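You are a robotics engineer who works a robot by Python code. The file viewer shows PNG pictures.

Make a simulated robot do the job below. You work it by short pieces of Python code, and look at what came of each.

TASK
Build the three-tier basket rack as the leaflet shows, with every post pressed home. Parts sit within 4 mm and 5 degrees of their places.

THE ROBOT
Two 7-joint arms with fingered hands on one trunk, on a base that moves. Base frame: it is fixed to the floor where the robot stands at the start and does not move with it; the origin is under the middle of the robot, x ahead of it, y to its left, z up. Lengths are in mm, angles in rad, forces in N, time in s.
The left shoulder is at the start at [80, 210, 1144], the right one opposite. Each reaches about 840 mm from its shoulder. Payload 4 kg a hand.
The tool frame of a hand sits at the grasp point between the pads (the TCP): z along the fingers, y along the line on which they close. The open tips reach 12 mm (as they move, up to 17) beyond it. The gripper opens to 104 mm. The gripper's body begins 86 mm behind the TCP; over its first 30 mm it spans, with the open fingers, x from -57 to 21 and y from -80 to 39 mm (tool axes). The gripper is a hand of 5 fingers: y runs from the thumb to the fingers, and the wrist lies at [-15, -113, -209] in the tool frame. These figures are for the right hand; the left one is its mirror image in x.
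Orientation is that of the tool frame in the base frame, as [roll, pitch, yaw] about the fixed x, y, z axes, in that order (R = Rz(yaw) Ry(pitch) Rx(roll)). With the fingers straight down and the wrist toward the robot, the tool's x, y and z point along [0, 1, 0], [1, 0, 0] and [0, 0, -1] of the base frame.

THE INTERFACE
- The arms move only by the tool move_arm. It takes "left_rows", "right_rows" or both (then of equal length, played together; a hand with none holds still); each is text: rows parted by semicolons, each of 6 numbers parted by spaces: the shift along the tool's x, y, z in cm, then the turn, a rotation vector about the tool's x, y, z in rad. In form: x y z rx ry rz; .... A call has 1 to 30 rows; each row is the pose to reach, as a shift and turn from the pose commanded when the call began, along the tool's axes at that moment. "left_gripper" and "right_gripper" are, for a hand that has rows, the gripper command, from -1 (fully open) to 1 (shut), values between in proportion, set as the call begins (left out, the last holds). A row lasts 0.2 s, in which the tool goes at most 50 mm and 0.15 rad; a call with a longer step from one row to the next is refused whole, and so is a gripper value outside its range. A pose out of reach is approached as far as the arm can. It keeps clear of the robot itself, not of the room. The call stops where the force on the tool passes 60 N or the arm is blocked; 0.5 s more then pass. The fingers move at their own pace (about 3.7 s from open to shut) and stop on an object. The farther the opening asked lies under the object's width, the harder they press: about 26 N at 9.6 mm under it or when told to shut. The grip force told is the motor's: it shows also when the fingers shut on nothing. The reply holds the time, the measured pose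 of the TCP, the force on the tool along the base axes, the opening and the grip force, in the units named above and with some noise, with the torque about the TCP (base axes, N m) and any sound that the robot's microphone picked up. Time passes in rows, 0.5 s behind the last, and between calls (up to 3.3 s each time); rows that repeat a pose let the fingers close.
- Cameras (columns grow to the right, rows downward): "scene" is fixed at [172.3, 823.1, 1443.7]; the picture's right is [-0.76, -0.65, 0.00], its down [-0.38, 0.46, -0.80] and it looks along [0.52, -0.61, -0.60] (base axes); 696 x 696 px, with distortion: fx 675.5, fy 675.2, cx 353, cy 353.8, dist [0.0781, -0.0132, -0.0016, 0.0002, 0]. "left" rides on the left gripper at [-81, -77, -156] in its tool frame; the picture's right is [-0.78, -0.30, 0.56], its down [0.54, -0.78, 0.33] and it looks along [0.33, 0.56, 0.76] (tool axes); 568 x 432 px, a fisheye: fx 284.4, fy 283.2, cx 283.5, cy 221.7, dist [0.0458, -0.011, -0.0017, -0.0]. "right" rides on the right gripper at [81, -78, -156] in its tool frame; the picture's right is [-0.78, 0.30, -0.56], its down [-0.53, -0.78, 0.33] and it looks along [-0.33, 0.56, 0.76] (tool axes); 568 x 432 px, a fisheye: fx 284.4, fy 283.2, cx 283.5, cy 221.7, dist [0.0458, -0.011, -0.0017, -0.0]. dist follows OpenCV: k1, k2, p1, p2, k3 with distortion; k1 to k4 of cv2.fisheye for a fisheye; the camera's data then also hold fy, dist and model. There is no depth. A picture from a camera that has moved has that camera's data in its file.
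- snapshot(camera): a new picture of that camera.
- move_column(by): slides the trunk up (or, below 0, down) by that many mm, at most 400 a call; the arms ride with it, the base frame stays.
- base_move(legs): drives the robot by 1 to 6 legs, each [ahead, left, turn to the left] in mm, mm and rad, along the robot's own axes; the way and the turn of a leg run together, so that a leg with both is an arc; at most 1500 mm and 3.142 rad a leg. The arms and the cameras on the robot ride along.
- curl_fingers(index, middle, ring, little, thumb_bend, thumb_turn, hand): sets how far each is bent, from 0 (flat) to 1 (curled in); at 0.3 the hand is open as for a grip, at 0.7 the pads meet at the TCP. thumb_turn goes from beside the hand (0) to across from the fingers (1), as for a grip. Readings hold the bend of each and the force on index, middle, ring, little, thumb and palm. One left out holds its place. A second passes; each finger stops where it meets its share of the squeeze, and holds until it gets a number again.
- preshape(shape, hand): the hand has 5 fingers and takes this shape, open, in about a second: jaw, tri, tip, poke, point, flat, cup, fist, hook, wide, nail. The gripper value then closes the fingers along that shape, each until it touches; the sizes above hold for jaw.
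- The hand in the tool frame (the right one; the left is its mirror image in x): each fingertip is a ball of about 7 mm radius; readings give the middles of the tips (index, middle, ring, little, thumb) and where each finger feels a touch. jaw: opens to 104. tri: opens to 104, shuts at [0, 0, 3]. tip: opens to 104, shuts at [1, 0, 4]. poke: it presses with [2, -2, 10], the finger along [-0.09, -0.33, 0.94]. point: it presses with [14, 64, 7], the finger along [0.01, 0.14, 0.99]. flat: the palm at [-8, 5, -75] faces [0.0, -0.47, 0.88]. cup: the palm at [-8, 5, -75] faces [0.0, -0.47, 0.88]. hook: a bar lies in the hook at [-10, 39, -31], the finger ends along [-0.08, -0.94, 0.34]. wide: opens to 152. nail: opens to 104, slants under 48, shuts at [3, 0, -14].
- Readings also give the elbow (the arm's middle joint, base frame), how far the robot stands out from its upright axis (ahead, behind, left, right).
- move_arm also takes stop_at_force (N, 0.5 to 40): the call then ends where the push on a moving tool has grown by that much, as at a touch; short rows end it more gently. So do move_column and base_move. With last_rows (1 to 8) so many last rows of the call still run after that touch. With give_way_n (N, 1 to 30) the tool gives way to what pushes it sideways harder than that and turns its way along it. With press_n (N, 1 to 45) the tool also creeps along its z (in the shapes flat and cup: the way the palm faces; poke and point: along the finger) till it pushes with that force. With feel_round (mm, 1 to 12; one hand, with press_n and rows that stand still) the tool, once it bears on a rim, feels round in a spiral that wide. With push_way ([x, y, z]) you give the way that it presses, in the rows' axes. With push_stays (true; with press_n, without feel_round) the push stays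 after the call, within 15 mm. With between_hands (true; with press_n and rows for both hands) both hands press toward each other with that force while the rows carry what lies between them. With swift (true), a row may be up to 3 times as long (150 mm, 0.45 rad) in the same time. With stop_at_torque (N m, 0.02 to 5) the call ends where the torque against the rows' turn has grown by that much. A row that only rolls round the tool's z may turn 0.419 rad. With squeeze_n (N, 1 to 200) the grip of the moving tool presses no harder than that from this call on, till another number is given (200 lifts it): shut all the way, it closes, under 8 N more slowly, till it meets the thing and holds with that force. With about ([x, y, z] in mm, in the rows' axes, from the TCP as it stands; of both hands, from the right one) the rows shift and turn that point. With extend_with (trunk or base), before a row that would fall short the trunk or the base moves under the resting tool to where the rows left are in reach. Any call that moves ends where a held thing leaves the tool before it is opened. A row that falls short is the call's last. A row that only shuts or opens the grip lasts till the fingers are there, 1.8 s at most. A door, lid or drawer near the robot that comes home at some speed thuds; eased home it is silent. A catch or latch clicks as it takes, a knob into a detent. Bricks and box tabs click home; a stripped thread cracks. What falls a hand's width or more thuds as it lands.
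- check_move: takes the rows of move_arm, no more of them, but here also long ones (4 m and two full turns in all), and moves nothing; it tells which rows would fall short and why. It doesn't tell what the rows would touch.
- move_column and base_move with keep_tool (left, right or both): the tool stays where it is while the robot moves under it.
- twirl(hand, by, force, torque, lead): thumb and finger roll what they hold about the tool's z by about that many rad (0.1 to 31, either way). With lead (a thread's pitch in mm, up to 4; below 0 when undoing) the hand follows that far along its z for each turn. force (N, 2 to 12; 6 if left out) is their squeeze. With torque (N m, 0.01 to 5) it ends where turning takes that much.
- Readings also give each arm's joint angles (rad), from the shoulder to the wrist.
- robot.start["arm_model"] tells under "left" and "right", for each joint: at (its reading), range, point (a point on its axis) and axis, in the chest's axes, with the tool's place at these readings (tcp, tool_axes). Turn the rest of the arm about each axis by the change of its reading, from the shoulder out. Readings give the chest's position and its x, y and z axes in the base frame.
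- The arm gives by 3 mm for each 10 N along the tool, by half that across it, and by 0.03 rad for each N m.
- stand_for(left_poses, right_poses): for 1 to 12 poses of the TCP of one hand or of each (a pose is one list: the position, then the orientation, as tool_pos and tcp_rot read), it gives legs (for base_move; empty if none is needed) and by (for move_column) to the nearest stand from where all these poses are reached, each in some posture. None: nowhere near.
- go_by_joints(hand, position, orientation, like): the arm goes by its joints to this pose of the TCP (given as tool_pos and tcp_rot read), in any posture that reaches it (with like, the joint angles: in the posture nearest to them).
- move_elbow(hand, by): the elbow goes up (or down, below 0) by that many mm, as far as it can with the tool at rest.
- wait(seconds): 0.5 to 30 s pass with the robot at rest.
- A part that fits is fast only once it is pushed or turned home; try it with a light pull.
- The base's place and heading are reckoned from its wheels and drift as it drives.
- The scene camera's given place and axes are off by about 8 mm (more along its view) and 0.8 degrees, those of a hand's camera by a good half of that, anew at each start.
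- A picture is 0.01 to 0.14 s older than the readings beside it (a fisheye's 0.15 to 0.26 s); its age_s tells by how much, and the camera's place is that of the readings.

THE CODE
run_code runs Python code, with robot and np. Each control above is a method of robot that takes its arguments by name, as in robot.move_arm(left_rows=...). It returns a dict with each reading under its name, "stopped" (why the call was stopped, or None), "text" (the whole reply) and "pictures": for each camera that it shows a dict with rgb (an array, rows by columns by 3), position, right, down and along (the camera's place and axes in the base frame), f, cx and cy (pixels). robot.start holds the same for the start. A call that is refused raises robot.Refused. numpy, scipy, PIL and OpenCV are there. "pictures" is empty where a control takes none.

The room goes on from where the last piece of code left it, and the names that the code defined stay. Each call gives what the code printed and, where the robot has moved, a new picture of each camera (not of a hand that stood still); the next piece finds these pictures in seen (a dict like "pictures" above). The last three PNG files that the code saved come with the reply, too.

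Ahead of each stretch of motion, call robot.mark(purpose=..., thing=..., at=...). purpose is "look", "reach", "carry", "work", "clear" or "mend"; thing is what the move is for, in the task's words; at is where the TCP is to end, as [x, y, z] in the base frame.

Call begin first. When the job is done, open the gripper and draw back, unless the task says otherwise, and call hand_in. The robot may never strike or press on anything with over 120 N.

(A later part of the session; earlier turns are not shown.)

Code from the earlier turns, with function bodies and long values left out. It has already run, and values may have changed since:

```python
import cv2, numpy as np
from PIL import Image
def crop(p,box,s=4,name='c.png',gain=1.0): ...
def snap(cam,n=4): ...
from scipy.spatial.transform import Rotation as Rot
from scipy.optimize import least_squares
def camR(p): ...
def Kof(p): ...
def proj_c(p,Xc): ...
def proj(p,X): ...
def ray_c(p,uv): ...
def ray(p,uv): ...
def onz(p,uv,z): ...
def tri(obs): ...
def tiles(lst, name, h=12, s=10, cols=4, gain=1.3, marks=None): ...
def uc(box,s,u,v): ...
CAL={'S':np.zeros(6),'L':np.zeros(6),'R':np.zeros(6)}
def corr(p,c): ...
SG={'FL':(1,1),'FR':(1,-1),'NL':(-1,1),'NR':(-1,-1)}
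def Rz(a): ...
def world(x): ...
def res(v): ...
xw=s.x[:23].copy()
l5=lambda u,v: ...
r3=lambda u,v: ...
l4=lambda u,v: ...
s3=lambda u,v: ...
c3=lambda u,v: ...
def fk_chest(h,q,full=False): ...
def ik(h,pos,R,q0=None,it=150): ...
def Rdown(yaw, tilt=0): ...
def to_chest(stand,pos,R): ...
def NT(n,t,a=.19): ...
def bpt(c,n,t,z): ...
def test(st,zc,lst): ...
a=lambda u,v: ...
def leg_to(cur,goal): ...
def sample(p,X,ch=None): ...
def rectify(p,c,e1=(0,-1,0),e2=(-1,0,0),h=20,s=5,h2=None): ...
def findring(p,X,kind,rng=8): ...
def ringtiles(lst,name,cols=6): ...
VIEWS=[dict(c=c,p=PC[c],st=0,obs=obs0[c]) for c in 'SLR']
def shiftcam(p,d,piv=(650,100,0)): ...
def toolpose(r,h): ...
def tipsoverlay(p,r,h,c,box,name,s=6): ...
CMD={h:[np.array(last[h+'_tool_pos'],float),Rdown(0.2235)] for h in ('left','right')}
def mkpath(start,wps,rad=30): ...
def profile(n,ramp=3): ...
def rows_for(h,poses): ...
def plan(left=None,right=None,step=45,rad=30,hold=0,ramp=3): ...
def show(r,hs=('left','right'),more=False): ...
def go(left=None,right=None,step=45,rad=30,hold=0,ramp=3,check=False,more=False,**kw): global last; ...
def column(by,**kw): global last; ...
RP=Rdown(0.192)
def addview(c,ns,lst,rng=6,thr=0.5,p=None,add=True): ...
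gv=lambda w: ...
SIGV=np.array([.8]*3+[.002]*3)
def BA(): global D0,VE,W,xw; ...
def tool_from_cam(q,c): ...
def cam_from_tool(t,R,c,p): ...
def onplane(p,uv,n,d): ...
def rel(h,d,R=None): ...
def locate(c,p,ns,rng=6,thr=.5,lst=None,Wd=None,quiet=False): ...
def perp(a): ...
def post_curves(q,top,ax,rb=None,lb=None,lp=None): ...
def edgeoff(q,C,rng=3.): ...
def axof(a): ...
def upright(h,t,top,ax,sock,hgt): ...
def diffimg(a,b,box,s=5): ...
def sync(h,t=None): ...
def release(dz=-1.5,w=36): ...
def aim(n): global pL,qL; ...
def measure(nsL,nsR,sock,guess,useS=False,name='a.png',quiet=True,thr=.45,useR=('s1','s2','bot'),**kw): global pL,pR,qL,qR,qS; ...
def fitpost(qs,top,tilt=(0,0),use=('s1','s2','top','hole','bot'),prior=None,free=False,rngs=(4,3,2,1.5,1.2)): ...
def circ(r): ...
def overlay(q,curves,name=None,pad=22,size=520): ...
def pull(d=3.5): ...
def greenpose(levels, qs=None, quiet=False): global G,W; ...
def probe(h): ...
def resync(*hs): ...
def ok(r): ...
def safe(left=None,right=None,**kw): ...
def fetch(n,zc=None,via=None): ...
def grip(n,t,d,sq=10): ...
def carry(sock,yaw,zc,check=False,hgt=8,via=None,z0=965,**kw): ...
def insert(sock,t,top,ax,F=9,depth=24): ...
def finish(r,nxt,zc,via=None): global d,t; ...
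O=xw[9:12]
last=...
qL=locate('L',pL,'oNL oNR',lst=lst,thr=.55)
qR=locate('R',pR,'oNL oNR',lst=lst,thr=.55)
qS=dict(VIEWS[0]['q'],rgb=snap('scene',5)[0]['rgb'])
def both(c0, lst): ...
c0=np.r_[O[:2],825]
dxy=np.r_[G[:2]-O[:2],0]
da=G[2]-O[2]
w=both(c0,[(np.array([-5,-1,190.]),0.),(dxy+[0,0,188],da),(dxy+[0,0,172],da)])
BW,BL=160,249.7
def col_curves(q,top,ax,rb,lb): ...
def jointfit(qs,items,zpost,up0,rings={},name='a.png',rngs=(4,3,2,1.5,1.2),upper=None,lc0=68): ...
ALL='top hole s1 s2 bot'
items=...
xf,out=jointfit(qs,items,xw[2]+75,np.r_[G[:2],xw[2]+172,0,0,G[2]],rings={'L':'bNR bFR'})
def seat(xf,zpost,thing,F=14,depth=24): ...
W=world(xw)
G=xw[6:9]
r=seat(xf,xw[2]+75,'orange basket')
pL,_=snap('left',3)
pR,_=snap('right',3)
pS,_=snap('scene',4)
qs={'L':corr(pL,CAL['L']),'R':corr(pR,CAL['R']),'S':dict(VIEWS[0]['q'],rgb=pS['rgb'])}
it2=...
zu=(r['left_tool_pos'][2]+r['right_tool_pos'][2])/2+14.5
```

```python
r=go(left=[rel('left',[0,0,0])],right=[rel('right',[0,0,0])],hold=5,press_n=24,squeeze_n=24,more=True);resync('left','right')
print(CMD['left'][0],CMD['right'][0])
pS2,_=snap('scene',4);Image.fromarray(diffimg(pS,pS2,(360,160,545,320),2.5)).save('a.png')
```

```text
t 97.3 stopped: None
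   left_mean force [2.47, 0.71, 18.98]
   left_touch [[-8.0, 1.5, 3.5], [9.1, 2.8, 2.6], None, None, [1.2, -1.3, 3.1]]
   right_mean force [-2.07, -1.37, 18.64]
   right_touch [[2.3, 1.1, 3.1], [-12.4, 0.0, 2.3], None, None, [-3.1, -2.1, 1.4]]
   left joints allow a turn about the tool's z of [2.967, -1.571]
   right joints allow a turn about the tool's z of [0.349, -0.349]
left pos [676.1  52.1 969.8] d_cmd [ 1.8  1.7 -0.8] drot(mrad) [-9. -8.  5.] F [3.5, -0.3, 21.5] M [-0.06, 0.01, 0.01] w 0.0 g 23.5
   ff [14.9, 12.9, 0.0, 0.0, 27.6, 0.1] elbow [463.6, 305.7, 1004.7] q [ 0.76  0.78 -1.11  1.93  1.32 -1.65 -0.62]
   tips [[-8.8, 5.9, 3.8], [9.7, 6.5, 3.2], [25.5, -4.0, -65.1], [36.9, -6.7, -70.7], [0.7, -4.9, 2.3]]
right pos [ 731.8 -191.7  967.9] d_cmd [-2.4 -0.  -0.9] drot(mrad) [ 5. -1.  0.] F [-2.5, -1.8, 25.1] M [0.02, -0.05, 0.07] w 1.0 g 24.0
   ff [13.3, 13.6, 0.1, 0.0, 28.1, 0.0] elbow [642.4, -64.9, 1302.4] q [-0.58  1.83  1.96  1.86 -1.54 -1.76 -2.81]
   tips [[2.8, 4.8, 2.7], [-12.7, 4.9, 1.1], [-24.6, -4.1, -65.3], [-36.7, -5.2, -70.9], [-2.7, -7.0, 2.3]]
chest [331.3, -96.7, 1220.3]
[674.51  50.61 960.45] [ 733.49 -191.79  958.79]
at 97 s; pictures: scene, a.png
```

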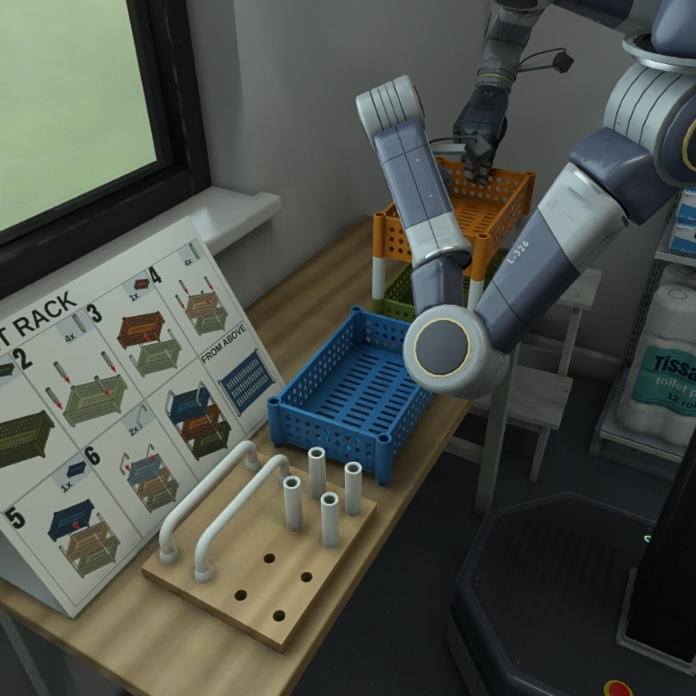

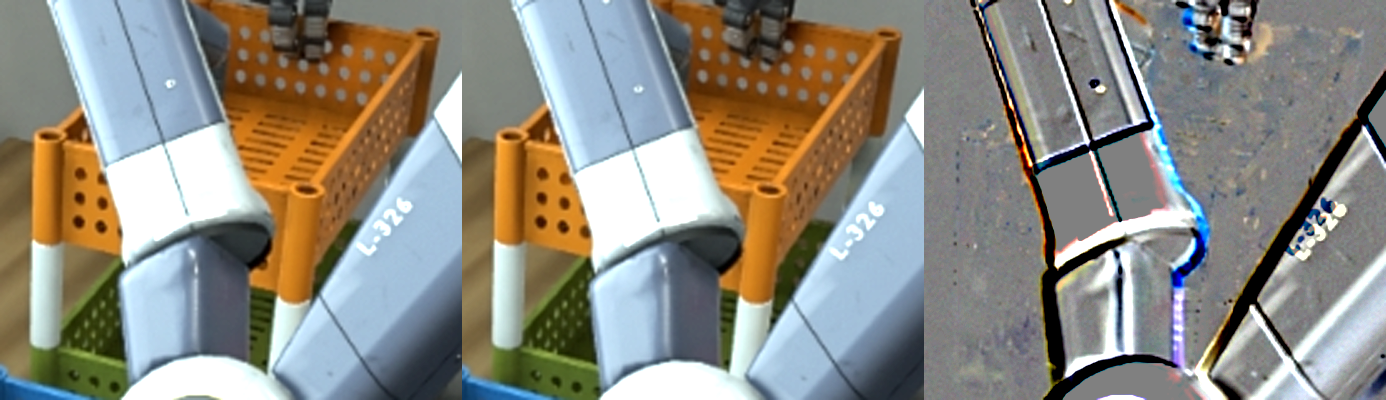

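```python
r=go(left=[rel('left',[0,0,13])],right=[rel('right',[0,0,13])],hold=3,step=5,ramp=1,more=True);resync('left','right')
pS3,_=snap('scene',4);Image.fromarray(diffimg(pS,pS3,(360,160,545,370),2.5)).save('a.png')
```

```text
t 98.8 stopped: None
   left_mean force [0.99, -0.93, -0.94]
   left_touch [[-7.7, 1.9, 4.3], [8.3, 1.9, 2.9], None, None, [0.3, -0.5, 3.3]]
   right_mean force [-0.33, 0.93, -1.2]
   right_touch [[2.4, 0.8, 3.6], [-12.9, 0.7, 2.1], None, None, [-3.0, -2.5, 2.1]]
   left joints allow a turn about the tool's z of [2.967, -1.571]
   right joints allow a turn about the tool's z of [0.0, -0.349]
left pos [673.8  50.1 974.9] d_cmd [-0.7 -0.5  1.4] drot(mrad) [-5.  0. -0.] F [0.5, -1.2, -0.7] M [-0.03, -0.03, 0.03] w 0.0 g 23.5
   ff [12.7, 10.8, 0.1, 0.0, 22.1, 0.1] elbow [466.7, 308.5, 1007.2] q [ 0.74  0.8  -1.1   1.94  1.33 -1.66 -0.6 ]
   tips [[-7.7, 5.5, 4.6], [9.7, 6.5, 3.2], [25.5, -4.0, -65.1], [36.9, -6.7, -70.7], [-0.5, -5.9, 3.1]]
right pos [ 733.3 -193.8  972. ] d_cmd [-0.2 -2.   0.2] drot(mrad) [-1.  3.  1.] F [0.1, 0.6, -0.6] M [0.01, 0.03, 0.08] w 0.4 g 24.0
   ff [11.0, 12.3, 0.1, 0.1, 21.8, 0.0] elbow [640.4, -65.3, 1305.6] q [-0.59  1.84  1.94  1.87 -1.55 -1.77 -2.8 ]
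   tips [[1.6, 4.9, 4.5], [-13.0, 5.1, 3.0], [-24.6, -4.1, -65.3], [-36.7, -5.2, -70.9], [-2.7, -7.0, 2.3]]
chest [334.6, -95.7, 1220.9]
at 99 s; pictures: scene, right, left, a.png
```

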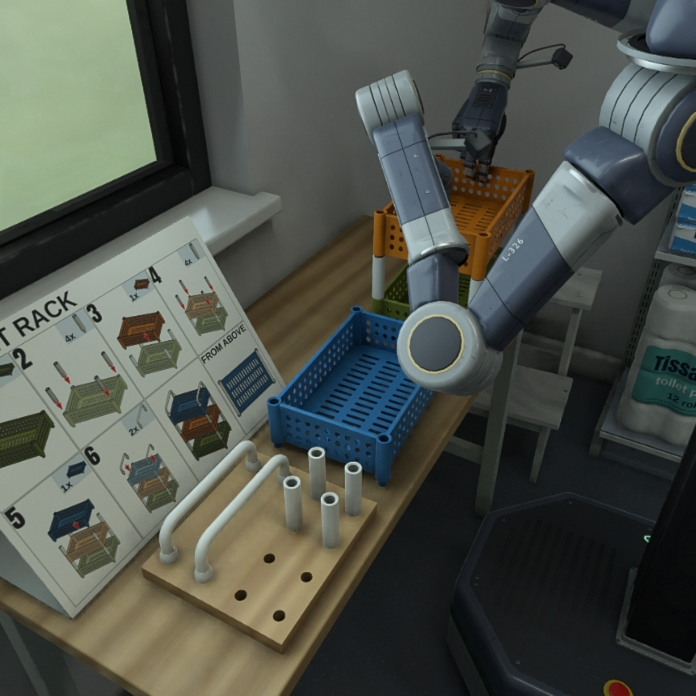

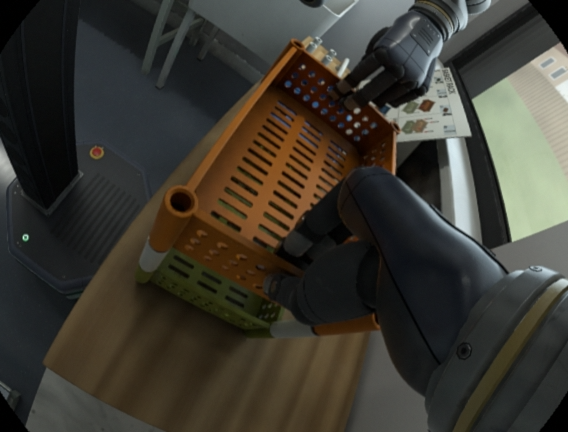

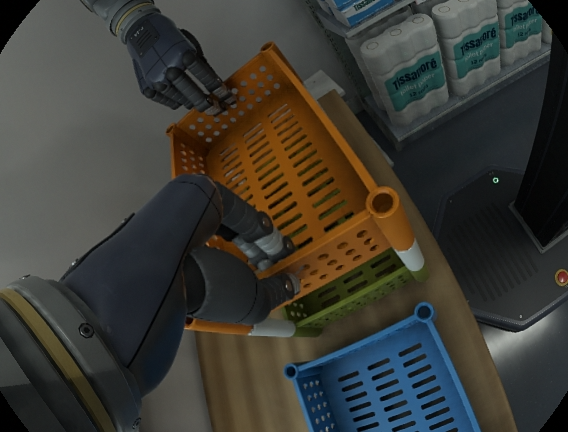

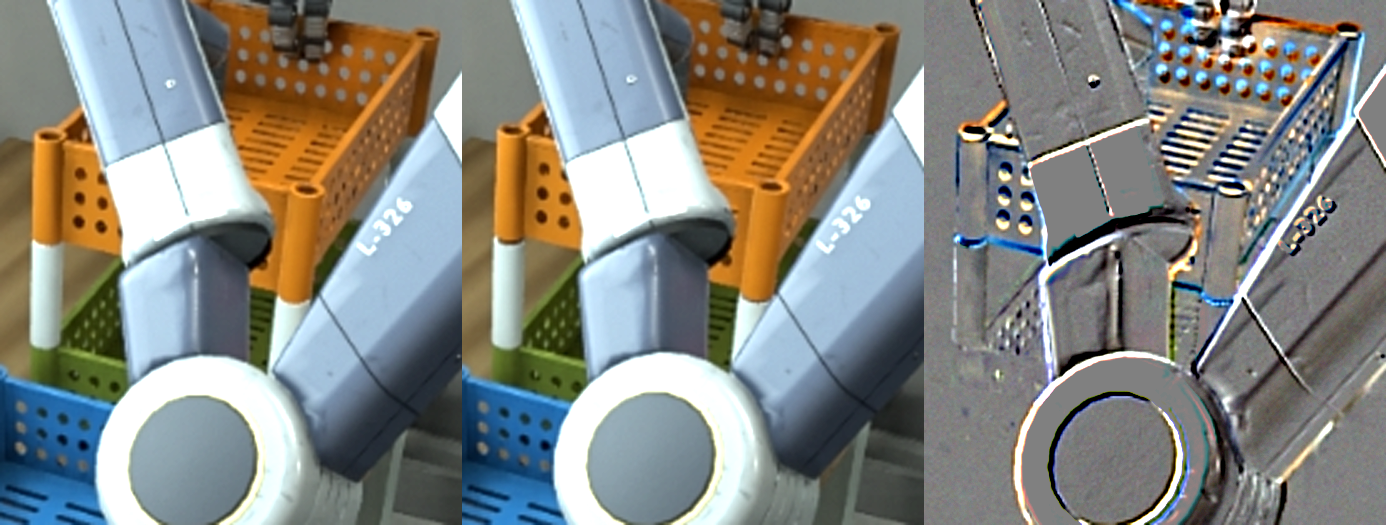

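```python
robot.mark(purpose='work',thing='orange basket',at=(CMD['left'][0]+[0,0,22]).round().tolist())
r=safe(left=[rel('left',[0,0,22])],right=[rel('right',[0,0,22])],step=10,ramp=2,more=True)
def fitup(items,zpost,dz,rings,**kw):
    global pL,pR,pS
    pL,_=snap('left',3);pR,_=snap('right',3);pS,_=snap('scene',4)
    qs={'L':corr(pL,CAL['L']),'R':corr(pR,CAL['R']),'S':dict(VIEWS[0]['q'],rgb=pS['rgb'])}
    zu=(last['left_tool_pos'][2]+last['right_tool_pos'][2])/2+dz
    return jointfit(qs,items,zpost,np.r_[xw[6:8],zu,0,0,xw[8]],rings=rings,lc0=70,**kw)
pSseat=pS
xf,out=fitup(items,xw[2]+75,17.5,{'L':'bNR bFR'})
Image.fromarray(np.hstack([crop(p,(362,200,402,315),8,'b.png',1.5) for p in (pSseat,pS3,pS)])).save('b.png')
```

```text
t 100.1 stopped: None
   left_touch [[-8.4, 1.3, 4.5], [9.1, 1.8, 2.8], None, None, [-0.2, -0.7, 3.2]]
   right_touch [[1.2, 1.4, 3.4], [-12.8, 1.0, 2.7], None, None, [-3.1, -2.1, 2.5]]
   left joints allow a turn about the tool's z of [2.793, -1.396]
   right joints allow a turn about the tool's z of [0.0, -0.349]
left pos [674.9  50.5 995.7] d_cmd [ 0.5 -0.   0.1] drot(mrad) [-5.  0. -0.] F [0.0, 0.9, -1.0] M [-0.03, 0.03, 0.05] w 0.0 g 24.4
   ff [12.3, 10.2, 0.0, 0.1, 23.0, 0.0] elbow [479.6, 312.7, 1018.1] q [ 0.71  0.86 -1.04  1.95  1.38 -1.69 -0.54]
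   tips [[-7.6, 6.2, 3.8], [9.7, 6.5, 3.2], [25.5, -4.0, -65.1], [36.9, -6.7, -70.7], [-0.5, -5.9, 3.1]]
right pos [ 733.2 -192.3  994.9] d_cmd [-0.  -0.4  0.8] drot(mrad) [-1.  3.  1.] F [0.0, -0.5, -1.6] M [0.05, -0.02, 0.09] w 0.4 g 24.2
   ff [10.7, 11.4, 0.1, 0.0, 22.8, 0.0] elbow [633.3, -53.7, 1305.8] q [-0.62  1.84  1.85  1.88 -1.56 -1.85 -2.78]
   tips [[1.6, 4.9, 4.5], [-13.0, 5.1, 3.0], [-24.6, -4.1, -65.3], [-36.7, -5.2, -70.9], [-2.7, -7.0, 2.3]]
chest [334.4, -95.7, 1221.3]
rack [ 2.51 -1.3   6.95] upper [ 705.55  -70.71 1010.32] tilt [ 12.85 -12.72] dyaw -3.6 col 69.7 cams [[0.5, -0.1, 0.7, 0.8, 4.6, 0.2], [-0.4, 0.9, 1.6, 1.2, 1.0, 0.4], [0.1, 0.1, 0.0, -0.8, 0.3, 0.1]]
FL peg tip - post top [ 0.84  0.85 13.22]
FR peg tip - post top [-0.02  0.65 10.87]
NL peg tip - post top [ 0.72  1.43 10.74]
NR peg tip - post top [-0.14  1.22  8.4 ]
at 100 s; pictures: scene, right, left, a.png, b.png
```

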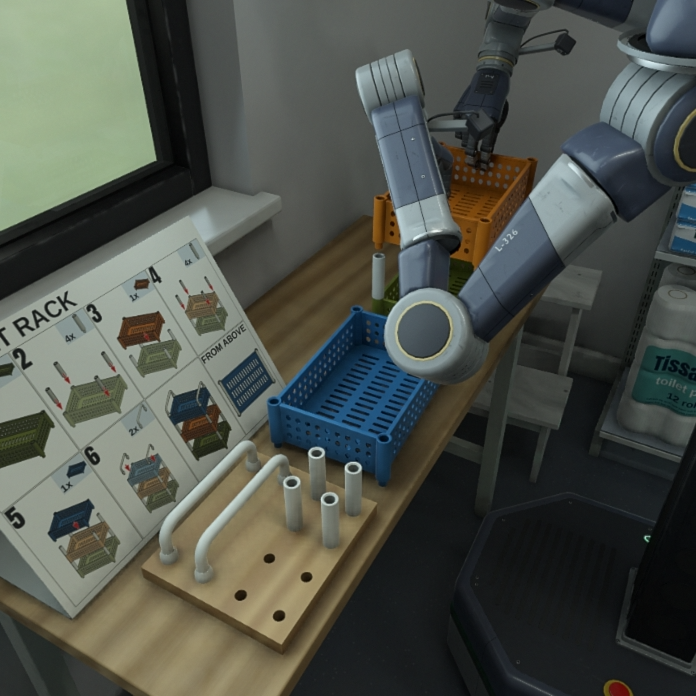

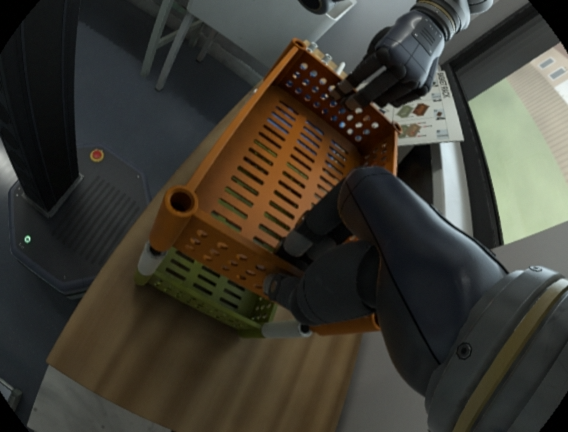

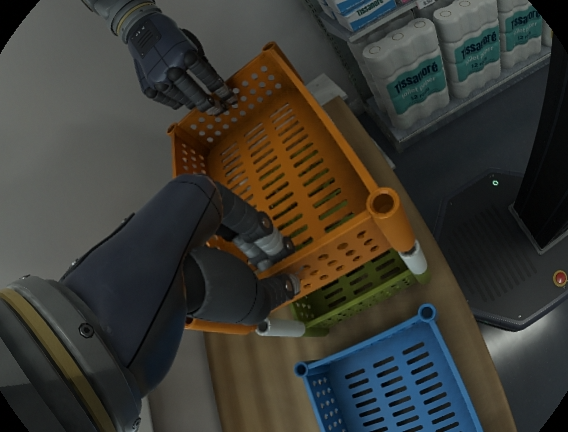

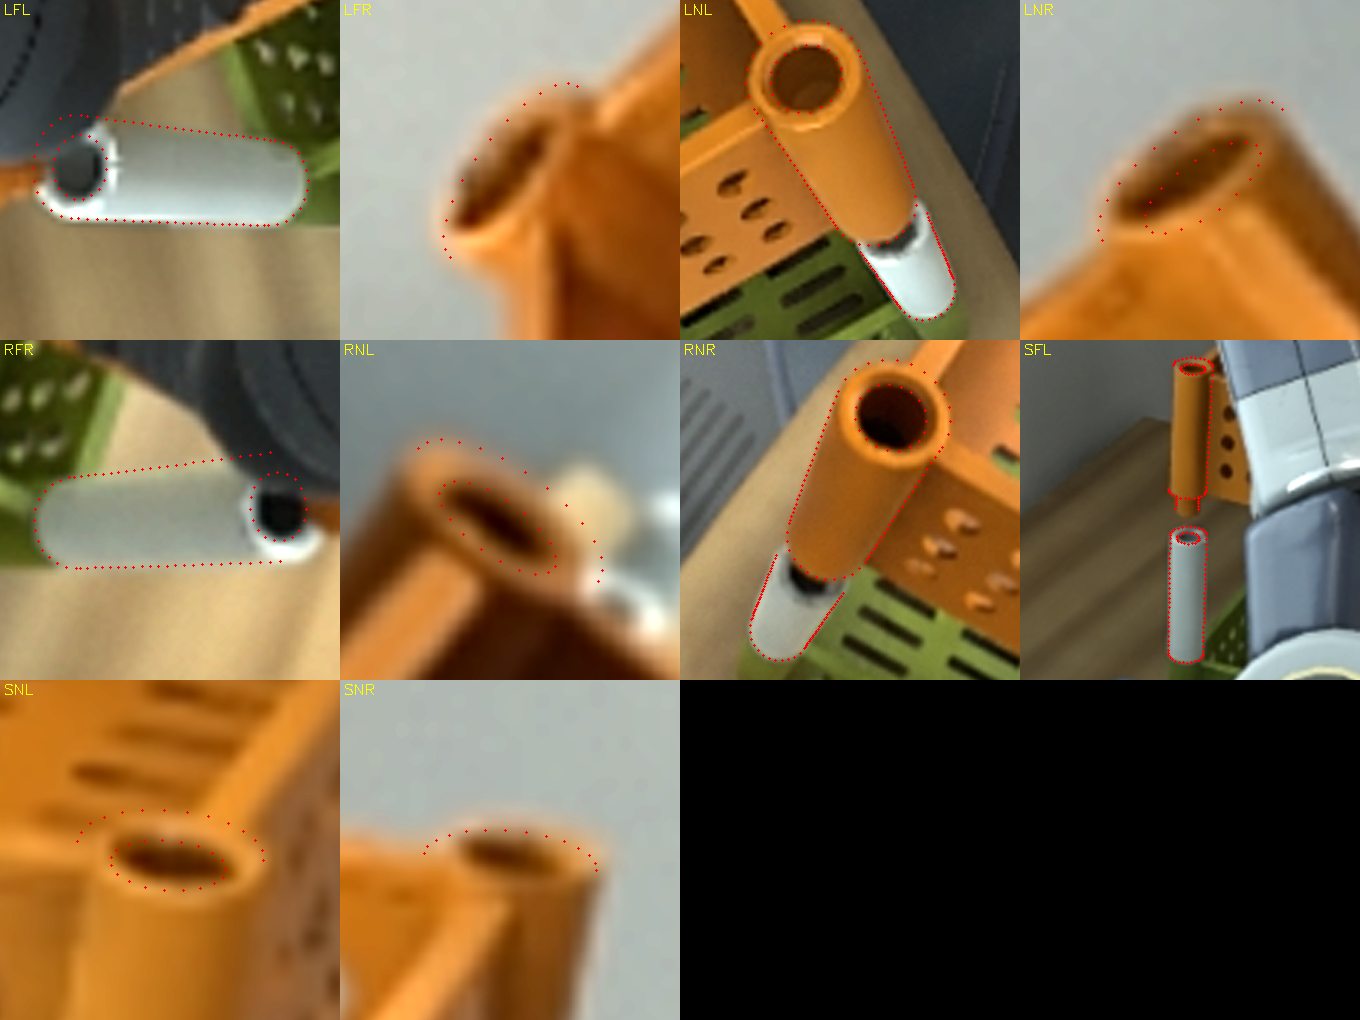

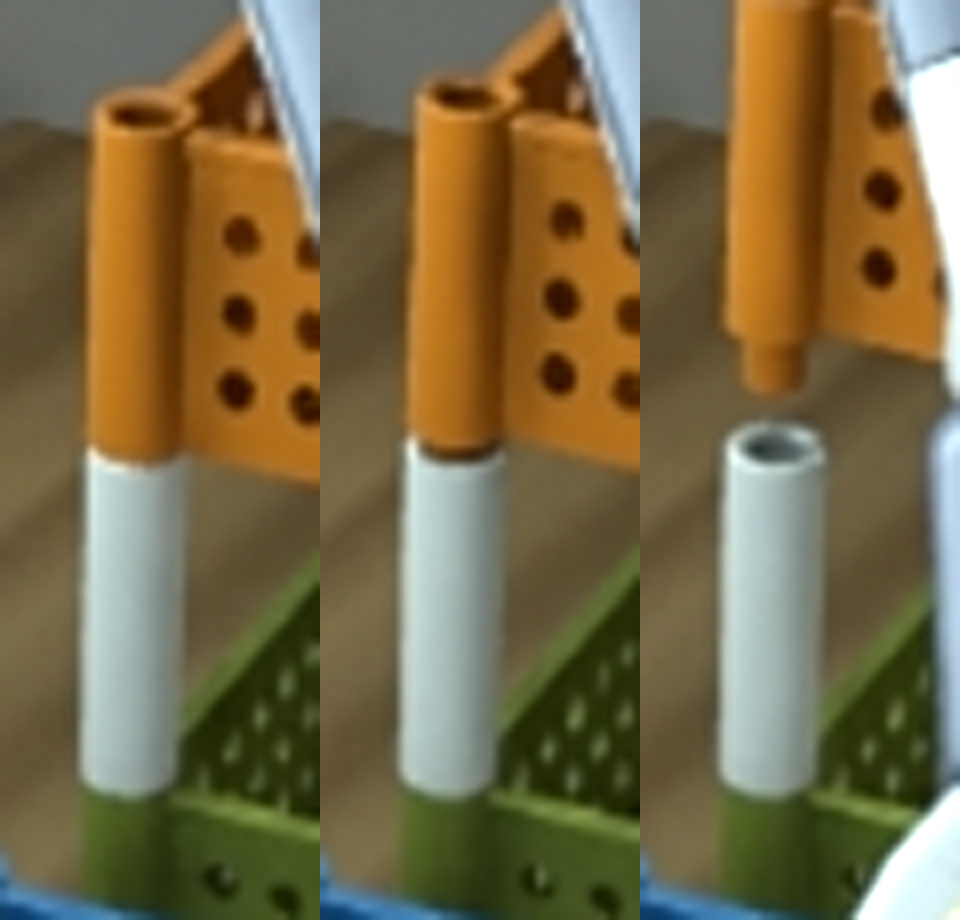

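```python
xw[6:9]=xf[:3];W=world(xw);G=xw[6:9]
r=seat(xf,xw[2]+75,'orange basket',F=34,depth=33)
print(CMD['left'][0],CMD['right'][0])
pS4,_=snap('scene',4);Image.fromarray(diffimg(pSseat,pS4,(360,160,545,370),2.5)).save('a.png')
```

```text
t 103.1 stopped: stopped in row 11 (left hand): the force on the tool changed by as much as was asked; the commanded pose now lies on the row's line, as far along as the tool got
   left_touch [[-7.8, 1.2, 3.6], [8.9, 1.3, 3.8], None, None, [1.3, -0.8, 2.9]]
   right_touch [[0.7, 3.1, 3.6], [-4.2, 4.8, 2.3], None, None, [-0.9, -2.9, 2.8]]
   left joints allow a turn about the tool's z of [2.793, -1.571]
   right joints allow a turn about the tool's z of [0.175, -0.349]
   stopped in row 11 (left hand) the force on the tool changed by as much as was asked; the commanded pose now lies on the row's line, as far along as the tool got
left pos [676.3  50.2 970.4] d_cmd [ 1.9 -0.2 15.5] drot(mrad) [ -8. -10.   4.] F [1.3, -0.4, 6.7] M [0.02, -0.01, 0.02] w 0.0 g 24.5
   ff [13.0, 11.2, 0.0, 0.0, 24.5, 0.0] elbow [462.4, 301.3, 1000.0] q [ 0.75  0.78 -1.09  1.93  1.32 -1.66 -0.61]
   tips [[-7.6, 6.2, 3.8], [9.7, 6.5, 3.2], [25.5, -4.0, -65.1], [36.9, -6.7, -70.7], [1.3, -6.7, 2.9]]
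right pos [ 735.9 -190.7  968.5] d_cmd [ 1.7  1.3 13. ] drot(mrad) [ 9. -6. -3.] F [-0.3, 0.7, 5.3] M [0.03, 0.01, 0.01] w 0.0 g 23.9
   ff [28.3, 21.4, 0.1, 0.0, 26.1, 0.1] elbow [639.8, -63.3, 1302.8] q [-0.59  1.83  1.95  1.85 -1.54 -1.76 -2.79]
   tips [[2.6, 4.3, 2.7], [-6.9, 4.0, 3.3], [-24.6, -4.1, -65.3], [-36.7, -5.2, -70.9], [-0.9, -8.4, 3.2]]
chest [333.6, -96.4, 1221.8]
[674.14  50.26 967.82] [ 734.09 -192.24  966.17]
at 103 s; pictures: scene, right, left, a.png
```

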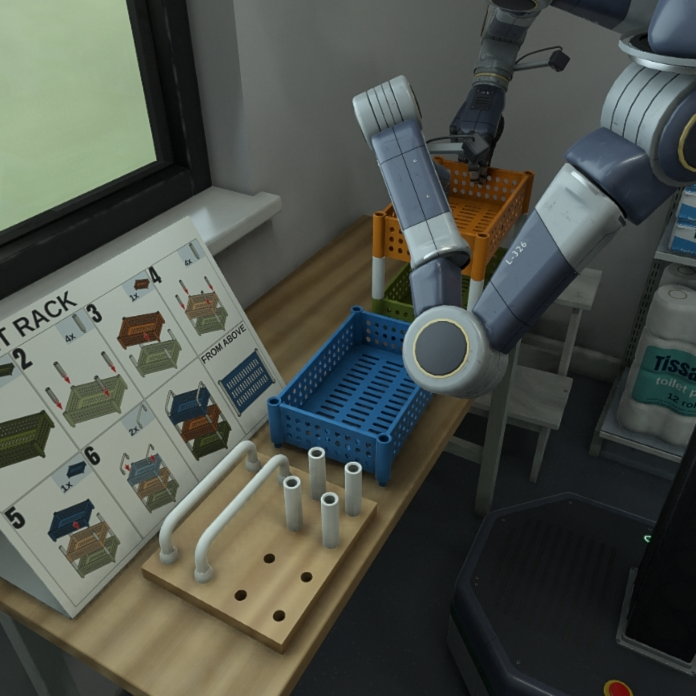

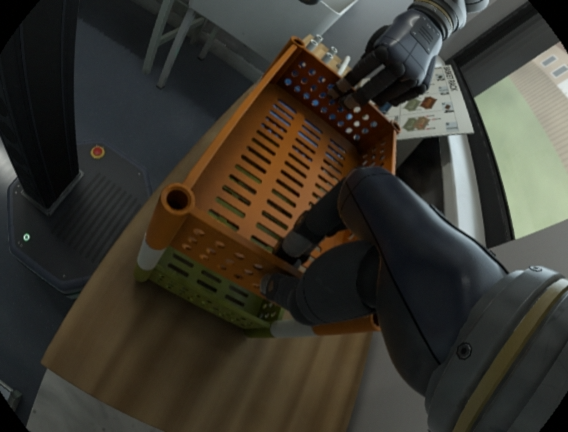

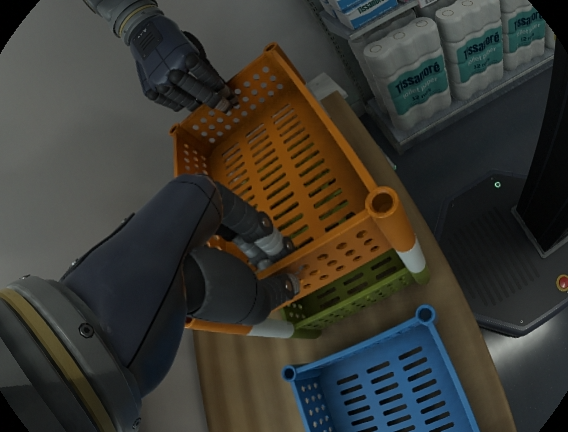

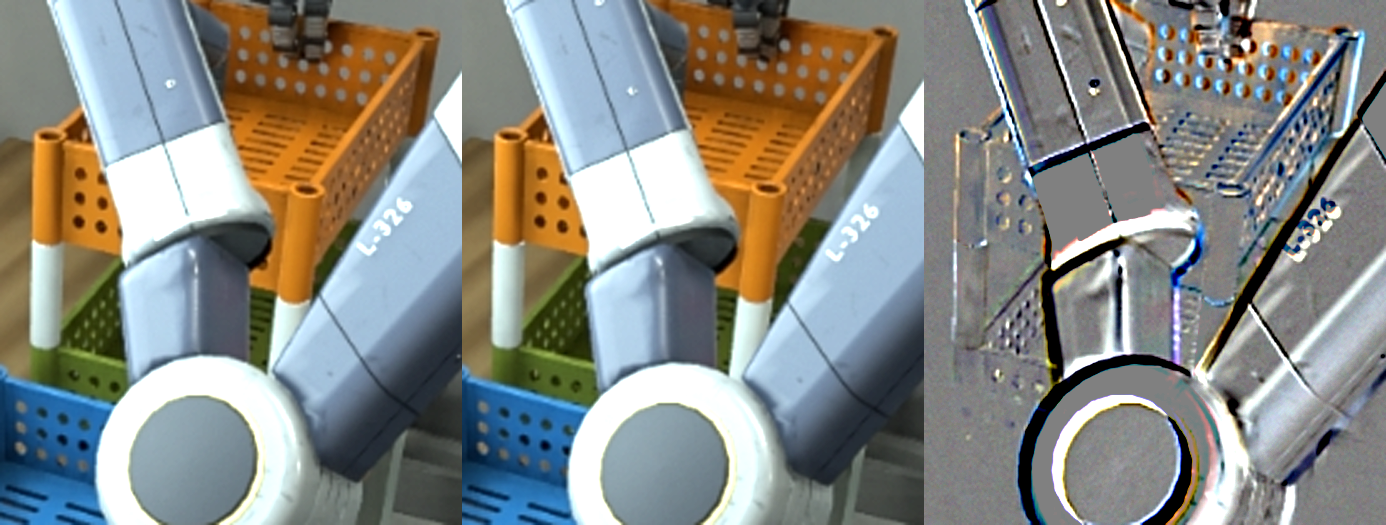

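```python
robot.mark(purpose='clear',thing='orange basket',at=(CMD['left'][0]+[0,0,142]).round().tolist())
r=go(left=[rel('left',[0,0,1.5])],right=[rel('right',[0,0,1.5])],left_gripper=gv(30),right_gripper=gv(30),hold=3)
assert r['left_width']>15 and r['right_width']>15
r=column(140);resync('left','right')
h=W['pN1']-RP@[2,0,0]+[0,0,22]
robot.mark(purpose='reach',thing='post',at=(W['pN1']-[0,0,14]).round().tolist())
r=safe(left=[([665,230,1050],Rdown(-.5)),([h[0],h[1],915],RP),(h,RP)],right=[([915,-340,1105],Rdown(1.7))],rad=60)
t,d=aim('pN1')
if np.abs(d[:2]).max()<7: grip('pN1',t,d)
ZO=xw[2]+145
pR,_=snap('right',5);qS=dict(VIEWS[0]['q'],rgb=snap('scene',5)[0]['rgb']);qR=corr(pR,CAL['R'])
g=greenpose({k:(145,'o') for k in SG},[(qS,'FR NR FL NL'),(qR,'FR NR NL')])
```

```text
t 104.4 stopped: None
   left_mean force [0.1, -0.27, 1.18]
   right_mean force [0.19, 1.11, 1.06]
   left joints allow a turn about the tool's z of [2.793, -1.571]
   right joints allow a turn about the tool's z of [0.175, -0.349]
left pos [674.1  51.  969.9] d_cmd [-0.   0.7  0.6] drot(mrad) [-1. -4.  3.] F [0.4, 0.5, -0.1] M [0.04, -0.01, 0.0] w 29.6 g 0.1
   ff [0.1, 0.1, 0.0, 0.0, 0.1, 0.0] elbow [460.7, 299.6, 1003.0] q [ 0.75  0.78 -1.1   1.93  1.32 -1.66 -0.61]
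right pos [ 735.  -192.8  968.2] d_cmd [ 0.9 -0.6  0.5] drot(mrad) [ 2.  1. -6.] F [0.2, -0.2, 0.4] M [0.0, 0.02, -0.01] w 28.5 g 0.1
   ff [0.1, 0.0, 0.0, 0.0, 0.0, 0.0] elbow [640.8, -58.6, 1303.1] q [-0.59  1.83  1.94  1.86 -1.54 -1.76 -2.79]
chest [335.0, -96.2, 1221.4]
t 106.7 stopped: None
left pos [ 675.6   49.  1108.6] d_cmd [ 1.5 -1.3 -0.7] drot(mrad) [-1. -4.  3.] F [-0.6, -0.1, -0.2] M [-0.02, -0.04, 0.02] w 30.7 g 0.1
   ff [0.1, 0.0, 0.0, 0.0, 0.1, 0.0] elbow [462.8, 301.0, 1137.8] q [ 0.75  0.78 -1.1   1.93  1.32 -1.66 -0.61]
right pos [ 734.9 -192.3 1107.9] d_cmd [ 0.8 -0.1  0.2] drot(mrad) [ 2.  1. -6.] F [0.4, 0.5, -0.5] M [0.01, 0.03, -0.04] w 30.3 g 0.1
   ff [0.0, 0.1, 0.1, 0.0, 0.1, 0.0] elbow [641.9, -61.3, 1446.4] q [-0.59  1.82  1.95  1.85 -1.54 -1.76 -2.79]
chest [334.8, -96.3, 1362.6]
t 111.2 stopped: None
   left joints allow a turn about the tool's z of [2.443, -3.142]
   right joints allow a turn about the tool's z of [1.92, -0.873]
left pos [521.1 446.2 871.7] d_cmd [ 0.1 -0.7 -2.5] drot(mrad) [-5.  3. -6.] F [-0.2, -0.5, 0.4] M [-0.04, -0.03, 0.02] w 30.7 g 0.0
   ff [0.0, 0.0, 0.1, 0.0, 0.1, 0.0] elbow [354.4, 143.0, 1058.3] q [ 1.54  0.13 -0.36  1.45  0.66 -1.36 -1.28]
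right pos [ 913.8 -340.2 1104.5] d_cmd [-1.2 -0.2 -0.5] drot(mrad) [-3.  2.  3.] F [0.1, 0.3, -0.6] M [0.01, -0.02, 0.0] w 30.2 g 0.0
   ff [0.1, 0.0, 0.0, 0.1, 0.0, 0.1] elbow [751.7, -239.2, 1403.6] q [ 0.13  1.68  2.    0.95 -1.53 -1.81 -2.49]
chest [334.6, -97.3, 1363.1]
post [0.5  0.25 0.  ] 0.6725282669067383 move [  0.4    1.39 -34.37]
t 111.9 stopped: None
   left joints allow a turn about the tool's z of [2.443, -3.84]
left pos [523.1 446.7 839.5] d_cmd [ 2.1 -1.1 -0.3] drot(mrad) [-7.  0. -3.] F [-0.6, -0.7, 0.4] M [0.01, -0.02, -0.01] w 30.7 g 0.0
   ff [0.0, 0.0, 0.1, 0.0, 0.0, 0.0] elbow [354.4, 143.0, 1058.3] q [ 1.52  0.13 -0.36  1.34  0.68 -1.27 -1.34]
chest [334.7, -97.0, 1363.1]
t 113.8 stopped: None
   left_mean force [-0.08, 0.12, 0.03]
   left_touch [[-5.4, 7.2, 3.1], [6.6, 8.4, 3.7], None, None, [1.2, -10.2, 1.5]]
   right_mean force [0.15, -0.12, -0.04]
   left joints allow a turn about the tool's z of [2.443, -3.84]
left pos [521.9 447.4 838.1] d_cmd [ 0.9 -0.4 -1.7] drot(mrad) [-5.  1. -3.] F [-0.6, -0.3, -0.3] M [0.02, 0.02, 0.03] w 14.4 g 6.8
   ff [2.7, 2.6, 0.0, 0.0, 4.7, 0.0] elbow [354.4, 143.0, 1058.3] q [ 1.52  0.13 -0.36  1.33  0.68 -1.27 -1.34]
   tips [[-8.2, 10.8, 3.7], [8.9, 14.7, 3.4], [25.1, -7.1, -60.7], [36.2, -7.7, -66.2], [-0.1, -15.0, 2.6]]
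chest [334.6, -97.2, 1363.1]
FR [-1.  0.] 0.07 | NR [0.5 0.5] 0.22 | FL [ 0.   -1.25] 0.6 | NL [ 1.   -1.25] 0.7 | 
FR [-2.75 -0.75] 0.75 | NR [-2.   -1.25] 0.72 | NL [-2.  -1.5] 0.32 | 
shift [-0.96 -1.11 -8.9 ] res [-0.  -0.1  0.2  0.5 -0.   1.   0.2 -0.3 -0.1 -0.1 -0.2]
at 114 s; pictures: scene, right, left, c.png
```

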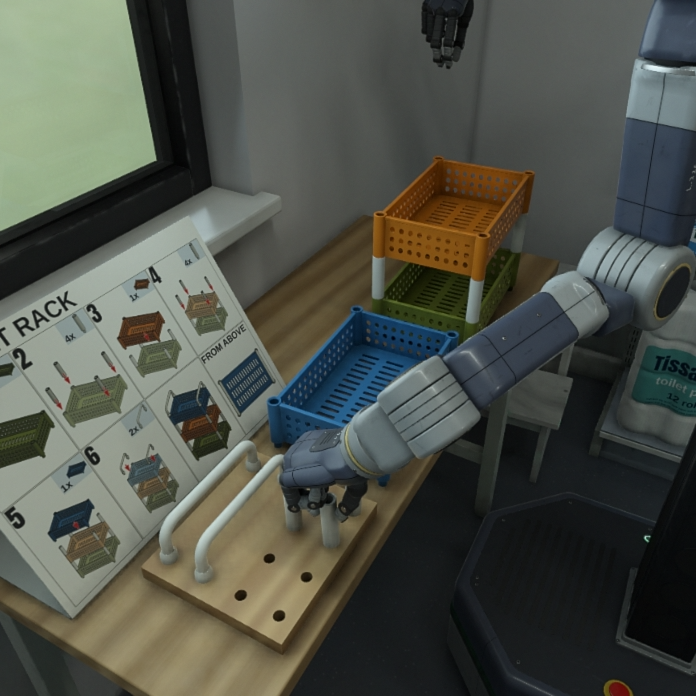

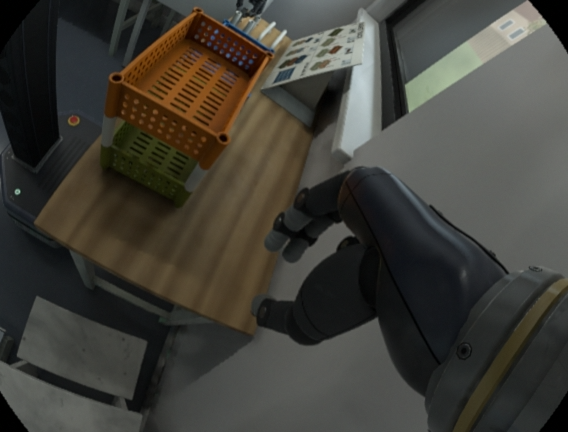

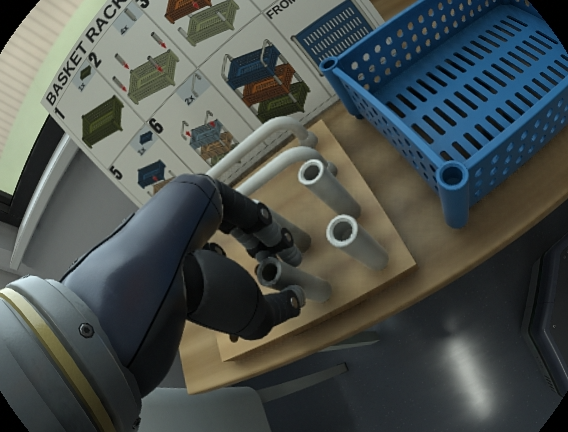

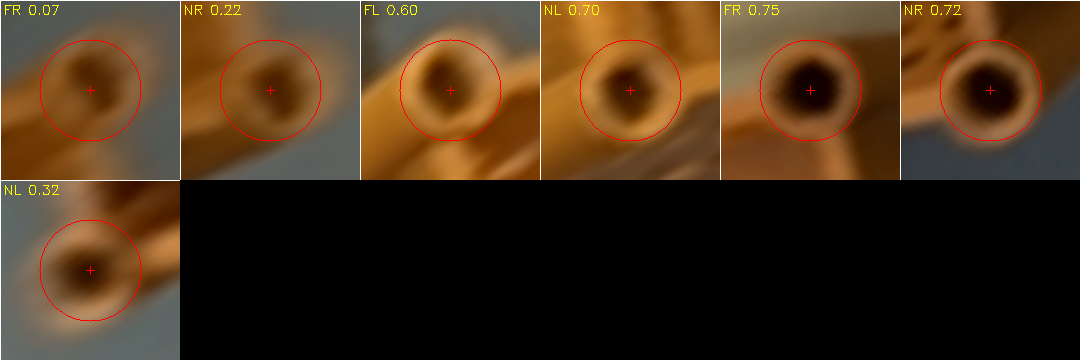

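```python
def setrack(g):
    global G
    xw[6:9]=g;G=xw[6:9]
    for k,(sx,sy) in SG.items():
        W['g'+k]=bpt(g,sx*BW/2,sy*BL/2,xw[2]);W['o'+k]=W['g'+k]+[0,0,145]
setrack((g+xw[6:9])/2);LB=75.3
carry('oFR',0.0,1100,via=[([680,210,1100],Rdown(0.05))])
ing0=(np.array([2.3,-.5,-15.]),np.array([0,0,1.]))
_=measure('oFR oNR','','oFR',ing0,quiet=False)
t,R,top,ax,ing=measure('oFR','oFR oNR','oFR',ing0,quiet=False,thr=.4,useR=('s1','s2','bot','top','hole'))
```

```text
t 119.0 stopped: None
   left_touch [[-4.7, 7.2, 2.4], [6.0, 7.6, 3.4], None, None, [1.4, -10.6, 3.4]]
   left joints allow a turn about the tool's z of [2.269, -1.396]
left pos [ 816.1 -175.5 1069.3] d_cmd [ 2.7 -0.   0.2] drot(mrad) [ 2.  1. -4.] F [-0.1, 0.4, -0.5] M [0.01, -0.01, -0.01] w 11.8 g 6.9
   ff [3.1, 3.6, 0.0, 0.0, 5.5, 0.0] elbow [590.4, 95.5, 1164.0] q [-0.42  0.9  -0.89  1.33  0.13 -1.59  1.02]
   tips [[-8.4, 10.1, 3.4], [8.2, 13.1, 2.5], [24.8, -3.6, -65.3], [36.9, -5.7, -69.9], [-0.1, -15.0, 2.6]]
chest [336.4, -99.7, 1361.8]
L oFR [0.75 2.25] 0.51 | L oNR [-0.75  1.  ] 0.28 | 
  fix [ 1.4 -0.2 -0.1  0.3  1.9 -0.5] res [ 0.3 -0. ]
tool [ 813.94 -177.5  1068.84] top [ 815.16 -172.75 1081.56] ax% [ -5.51  -2.7  -99.81] in tool [  4.75   1.16 -12.73] [-2.67 -5.22 99.83] sd [0.15 0.16 0.27] [0.29 0.3 ] prior [-0.11  0.13  0.  ]
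tip - socket [-3.2  -1.96  6.59] gap 20.6
L oFR [0.75 2.25] 0.51 | 
  fix [ 1.4 -0.2 -0.1  0.3  1.9 -0.5] res [ 0.3 -0. ]
R oFR [-1.   1.5] 0.58 | R oNR [-0.75  0.75] 0.73 | 
  fix [-0.   0.5  0.1 -1.3 -0.2  0.1] res [ 0.   0.3 -0.  -0.1]
tool [ 813.94 -177.5  1068.84] top [ 814.86 -173.   1082.18] ax% [ -4.82  -2.13 -99.86] in tool [  4.5    0.86 -13.35] [-2.1  -4.53 99.88] sd [0.08 0.11 0.16] [0.2  0.26] prior [ 0.11  0.3  -0.01]
tip - socket [-2.89 -1.71  7.17] gap 21.1
at 119 s; pictures: scene, left, a.png
```

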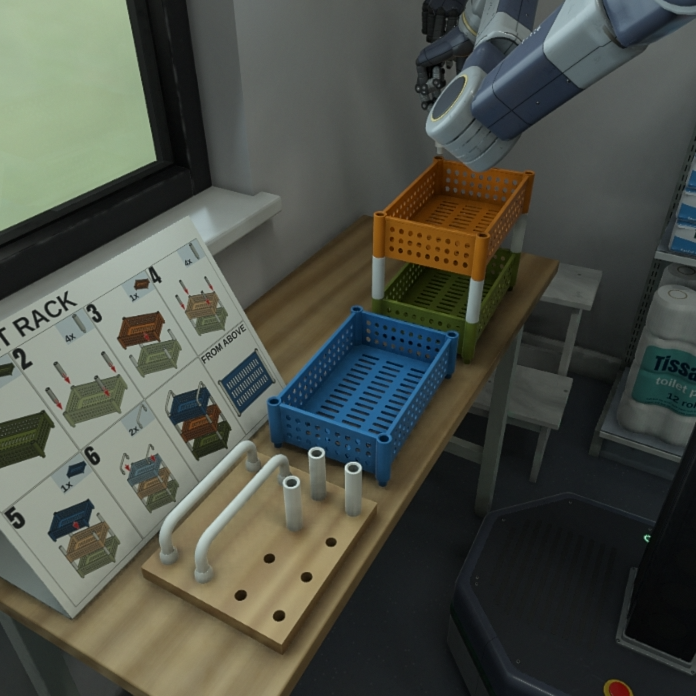

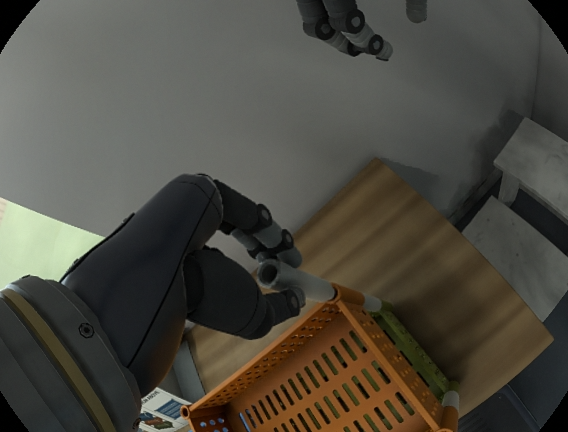

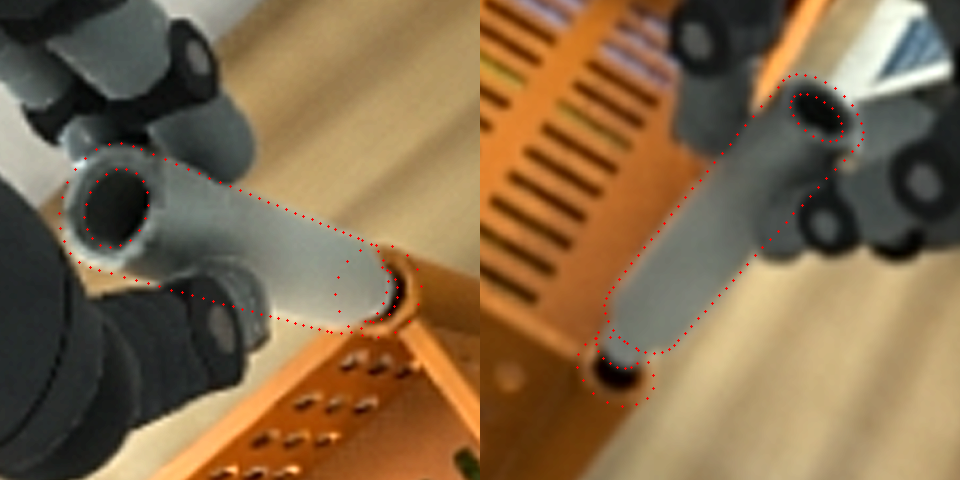

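```python
r=insert('oFR',t,top,ax,F=13,depth=26)
VIA=[([680,210,1060],Rdown(0.05))]
def rackupdate(lev,S,Rk):
    qS=dict(VIEWS[0]['q'],rgb=snap('scene',5)[0]['rgb']);qR=dict(qRw,rgb=snap('right',5)[0]['rgb'])
    g=greenpose(lev,[(qS,S),(qR,Rk)]);setrack(g)
qRw=qR
if finish(r,'pF1',1125,VIA):
    rackupdate(dict(FR=(220,'p'),NR=(145,'o'),FL=(145,'o'),NL=(145,'o')),'FL NL','FR NR')
```

```text
t 121.5 stopped: None
   left_touch [[-4.3, 6.3, 2.5], [6.9, 8.2, 2.1], None, None, [1.6, -10.2, 3.3]]
   left joints allow a turn about the tool's z of [2.443, -1.396]
   heard snap
left pos [ 814.3 -176.4 1046.1] d_cmd [ 2.2 -0.6  7.6] drot(mrad) [-3. -7. -4.] F [0.0, 1.3, 11.5] M [0.02, 0.02, -0.02] w 13.6 g 10.4
   ff [4.2, 6.3, 0.0, 0.1, 9.8, 0.1] elbow [577.4, 99.5, 1153.2] q [-0.42  0.84 -0.94  1.33  0.04 -1.52  1.05]
   tips [[-7.4, 8.5, 4.7], [9.1, 12.5, 2.9], [24.8, -3.6, -65.3], [36.9, -5.7, -69.9], [0.4, -15.3, 2.5]]
chest [335.3, -97.9, 1360.8]
t 122.2 stopped: None
   left_mean force [0.46, 1.34, 7.4]
   left_touch [[-5.1, 6.0, 2.8], [6.3, 7.7, 1.6], None, None, [1.1, -10.4, 2.8]]
   right_mean force [-0.31, -0.12, -0.22]
   left joints allow a turn about the tool's z of [2.443, -1.396]
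left pos [ 814.3 -176.3 1046.3] d_cmd [ 1.5 -0.9  4. ] drot(mrad) [-3. -5. -3.] F [0.9, 1.6, 6.7] M [0.01, 0.0, -0.03] w 14.2 g 10.4
   ff [4.1, 6.7, 0.0, 0.0, 8.9, 0.0] elbow [577.3, 100.1, 1152.0] q [-0.42  0.84 -0.93  1.33  0.04 -1.53  1.05]
chest [335.9, -97.7, 1362.4]
PULL WEAK
at 122 s; pictures: scene, left
```

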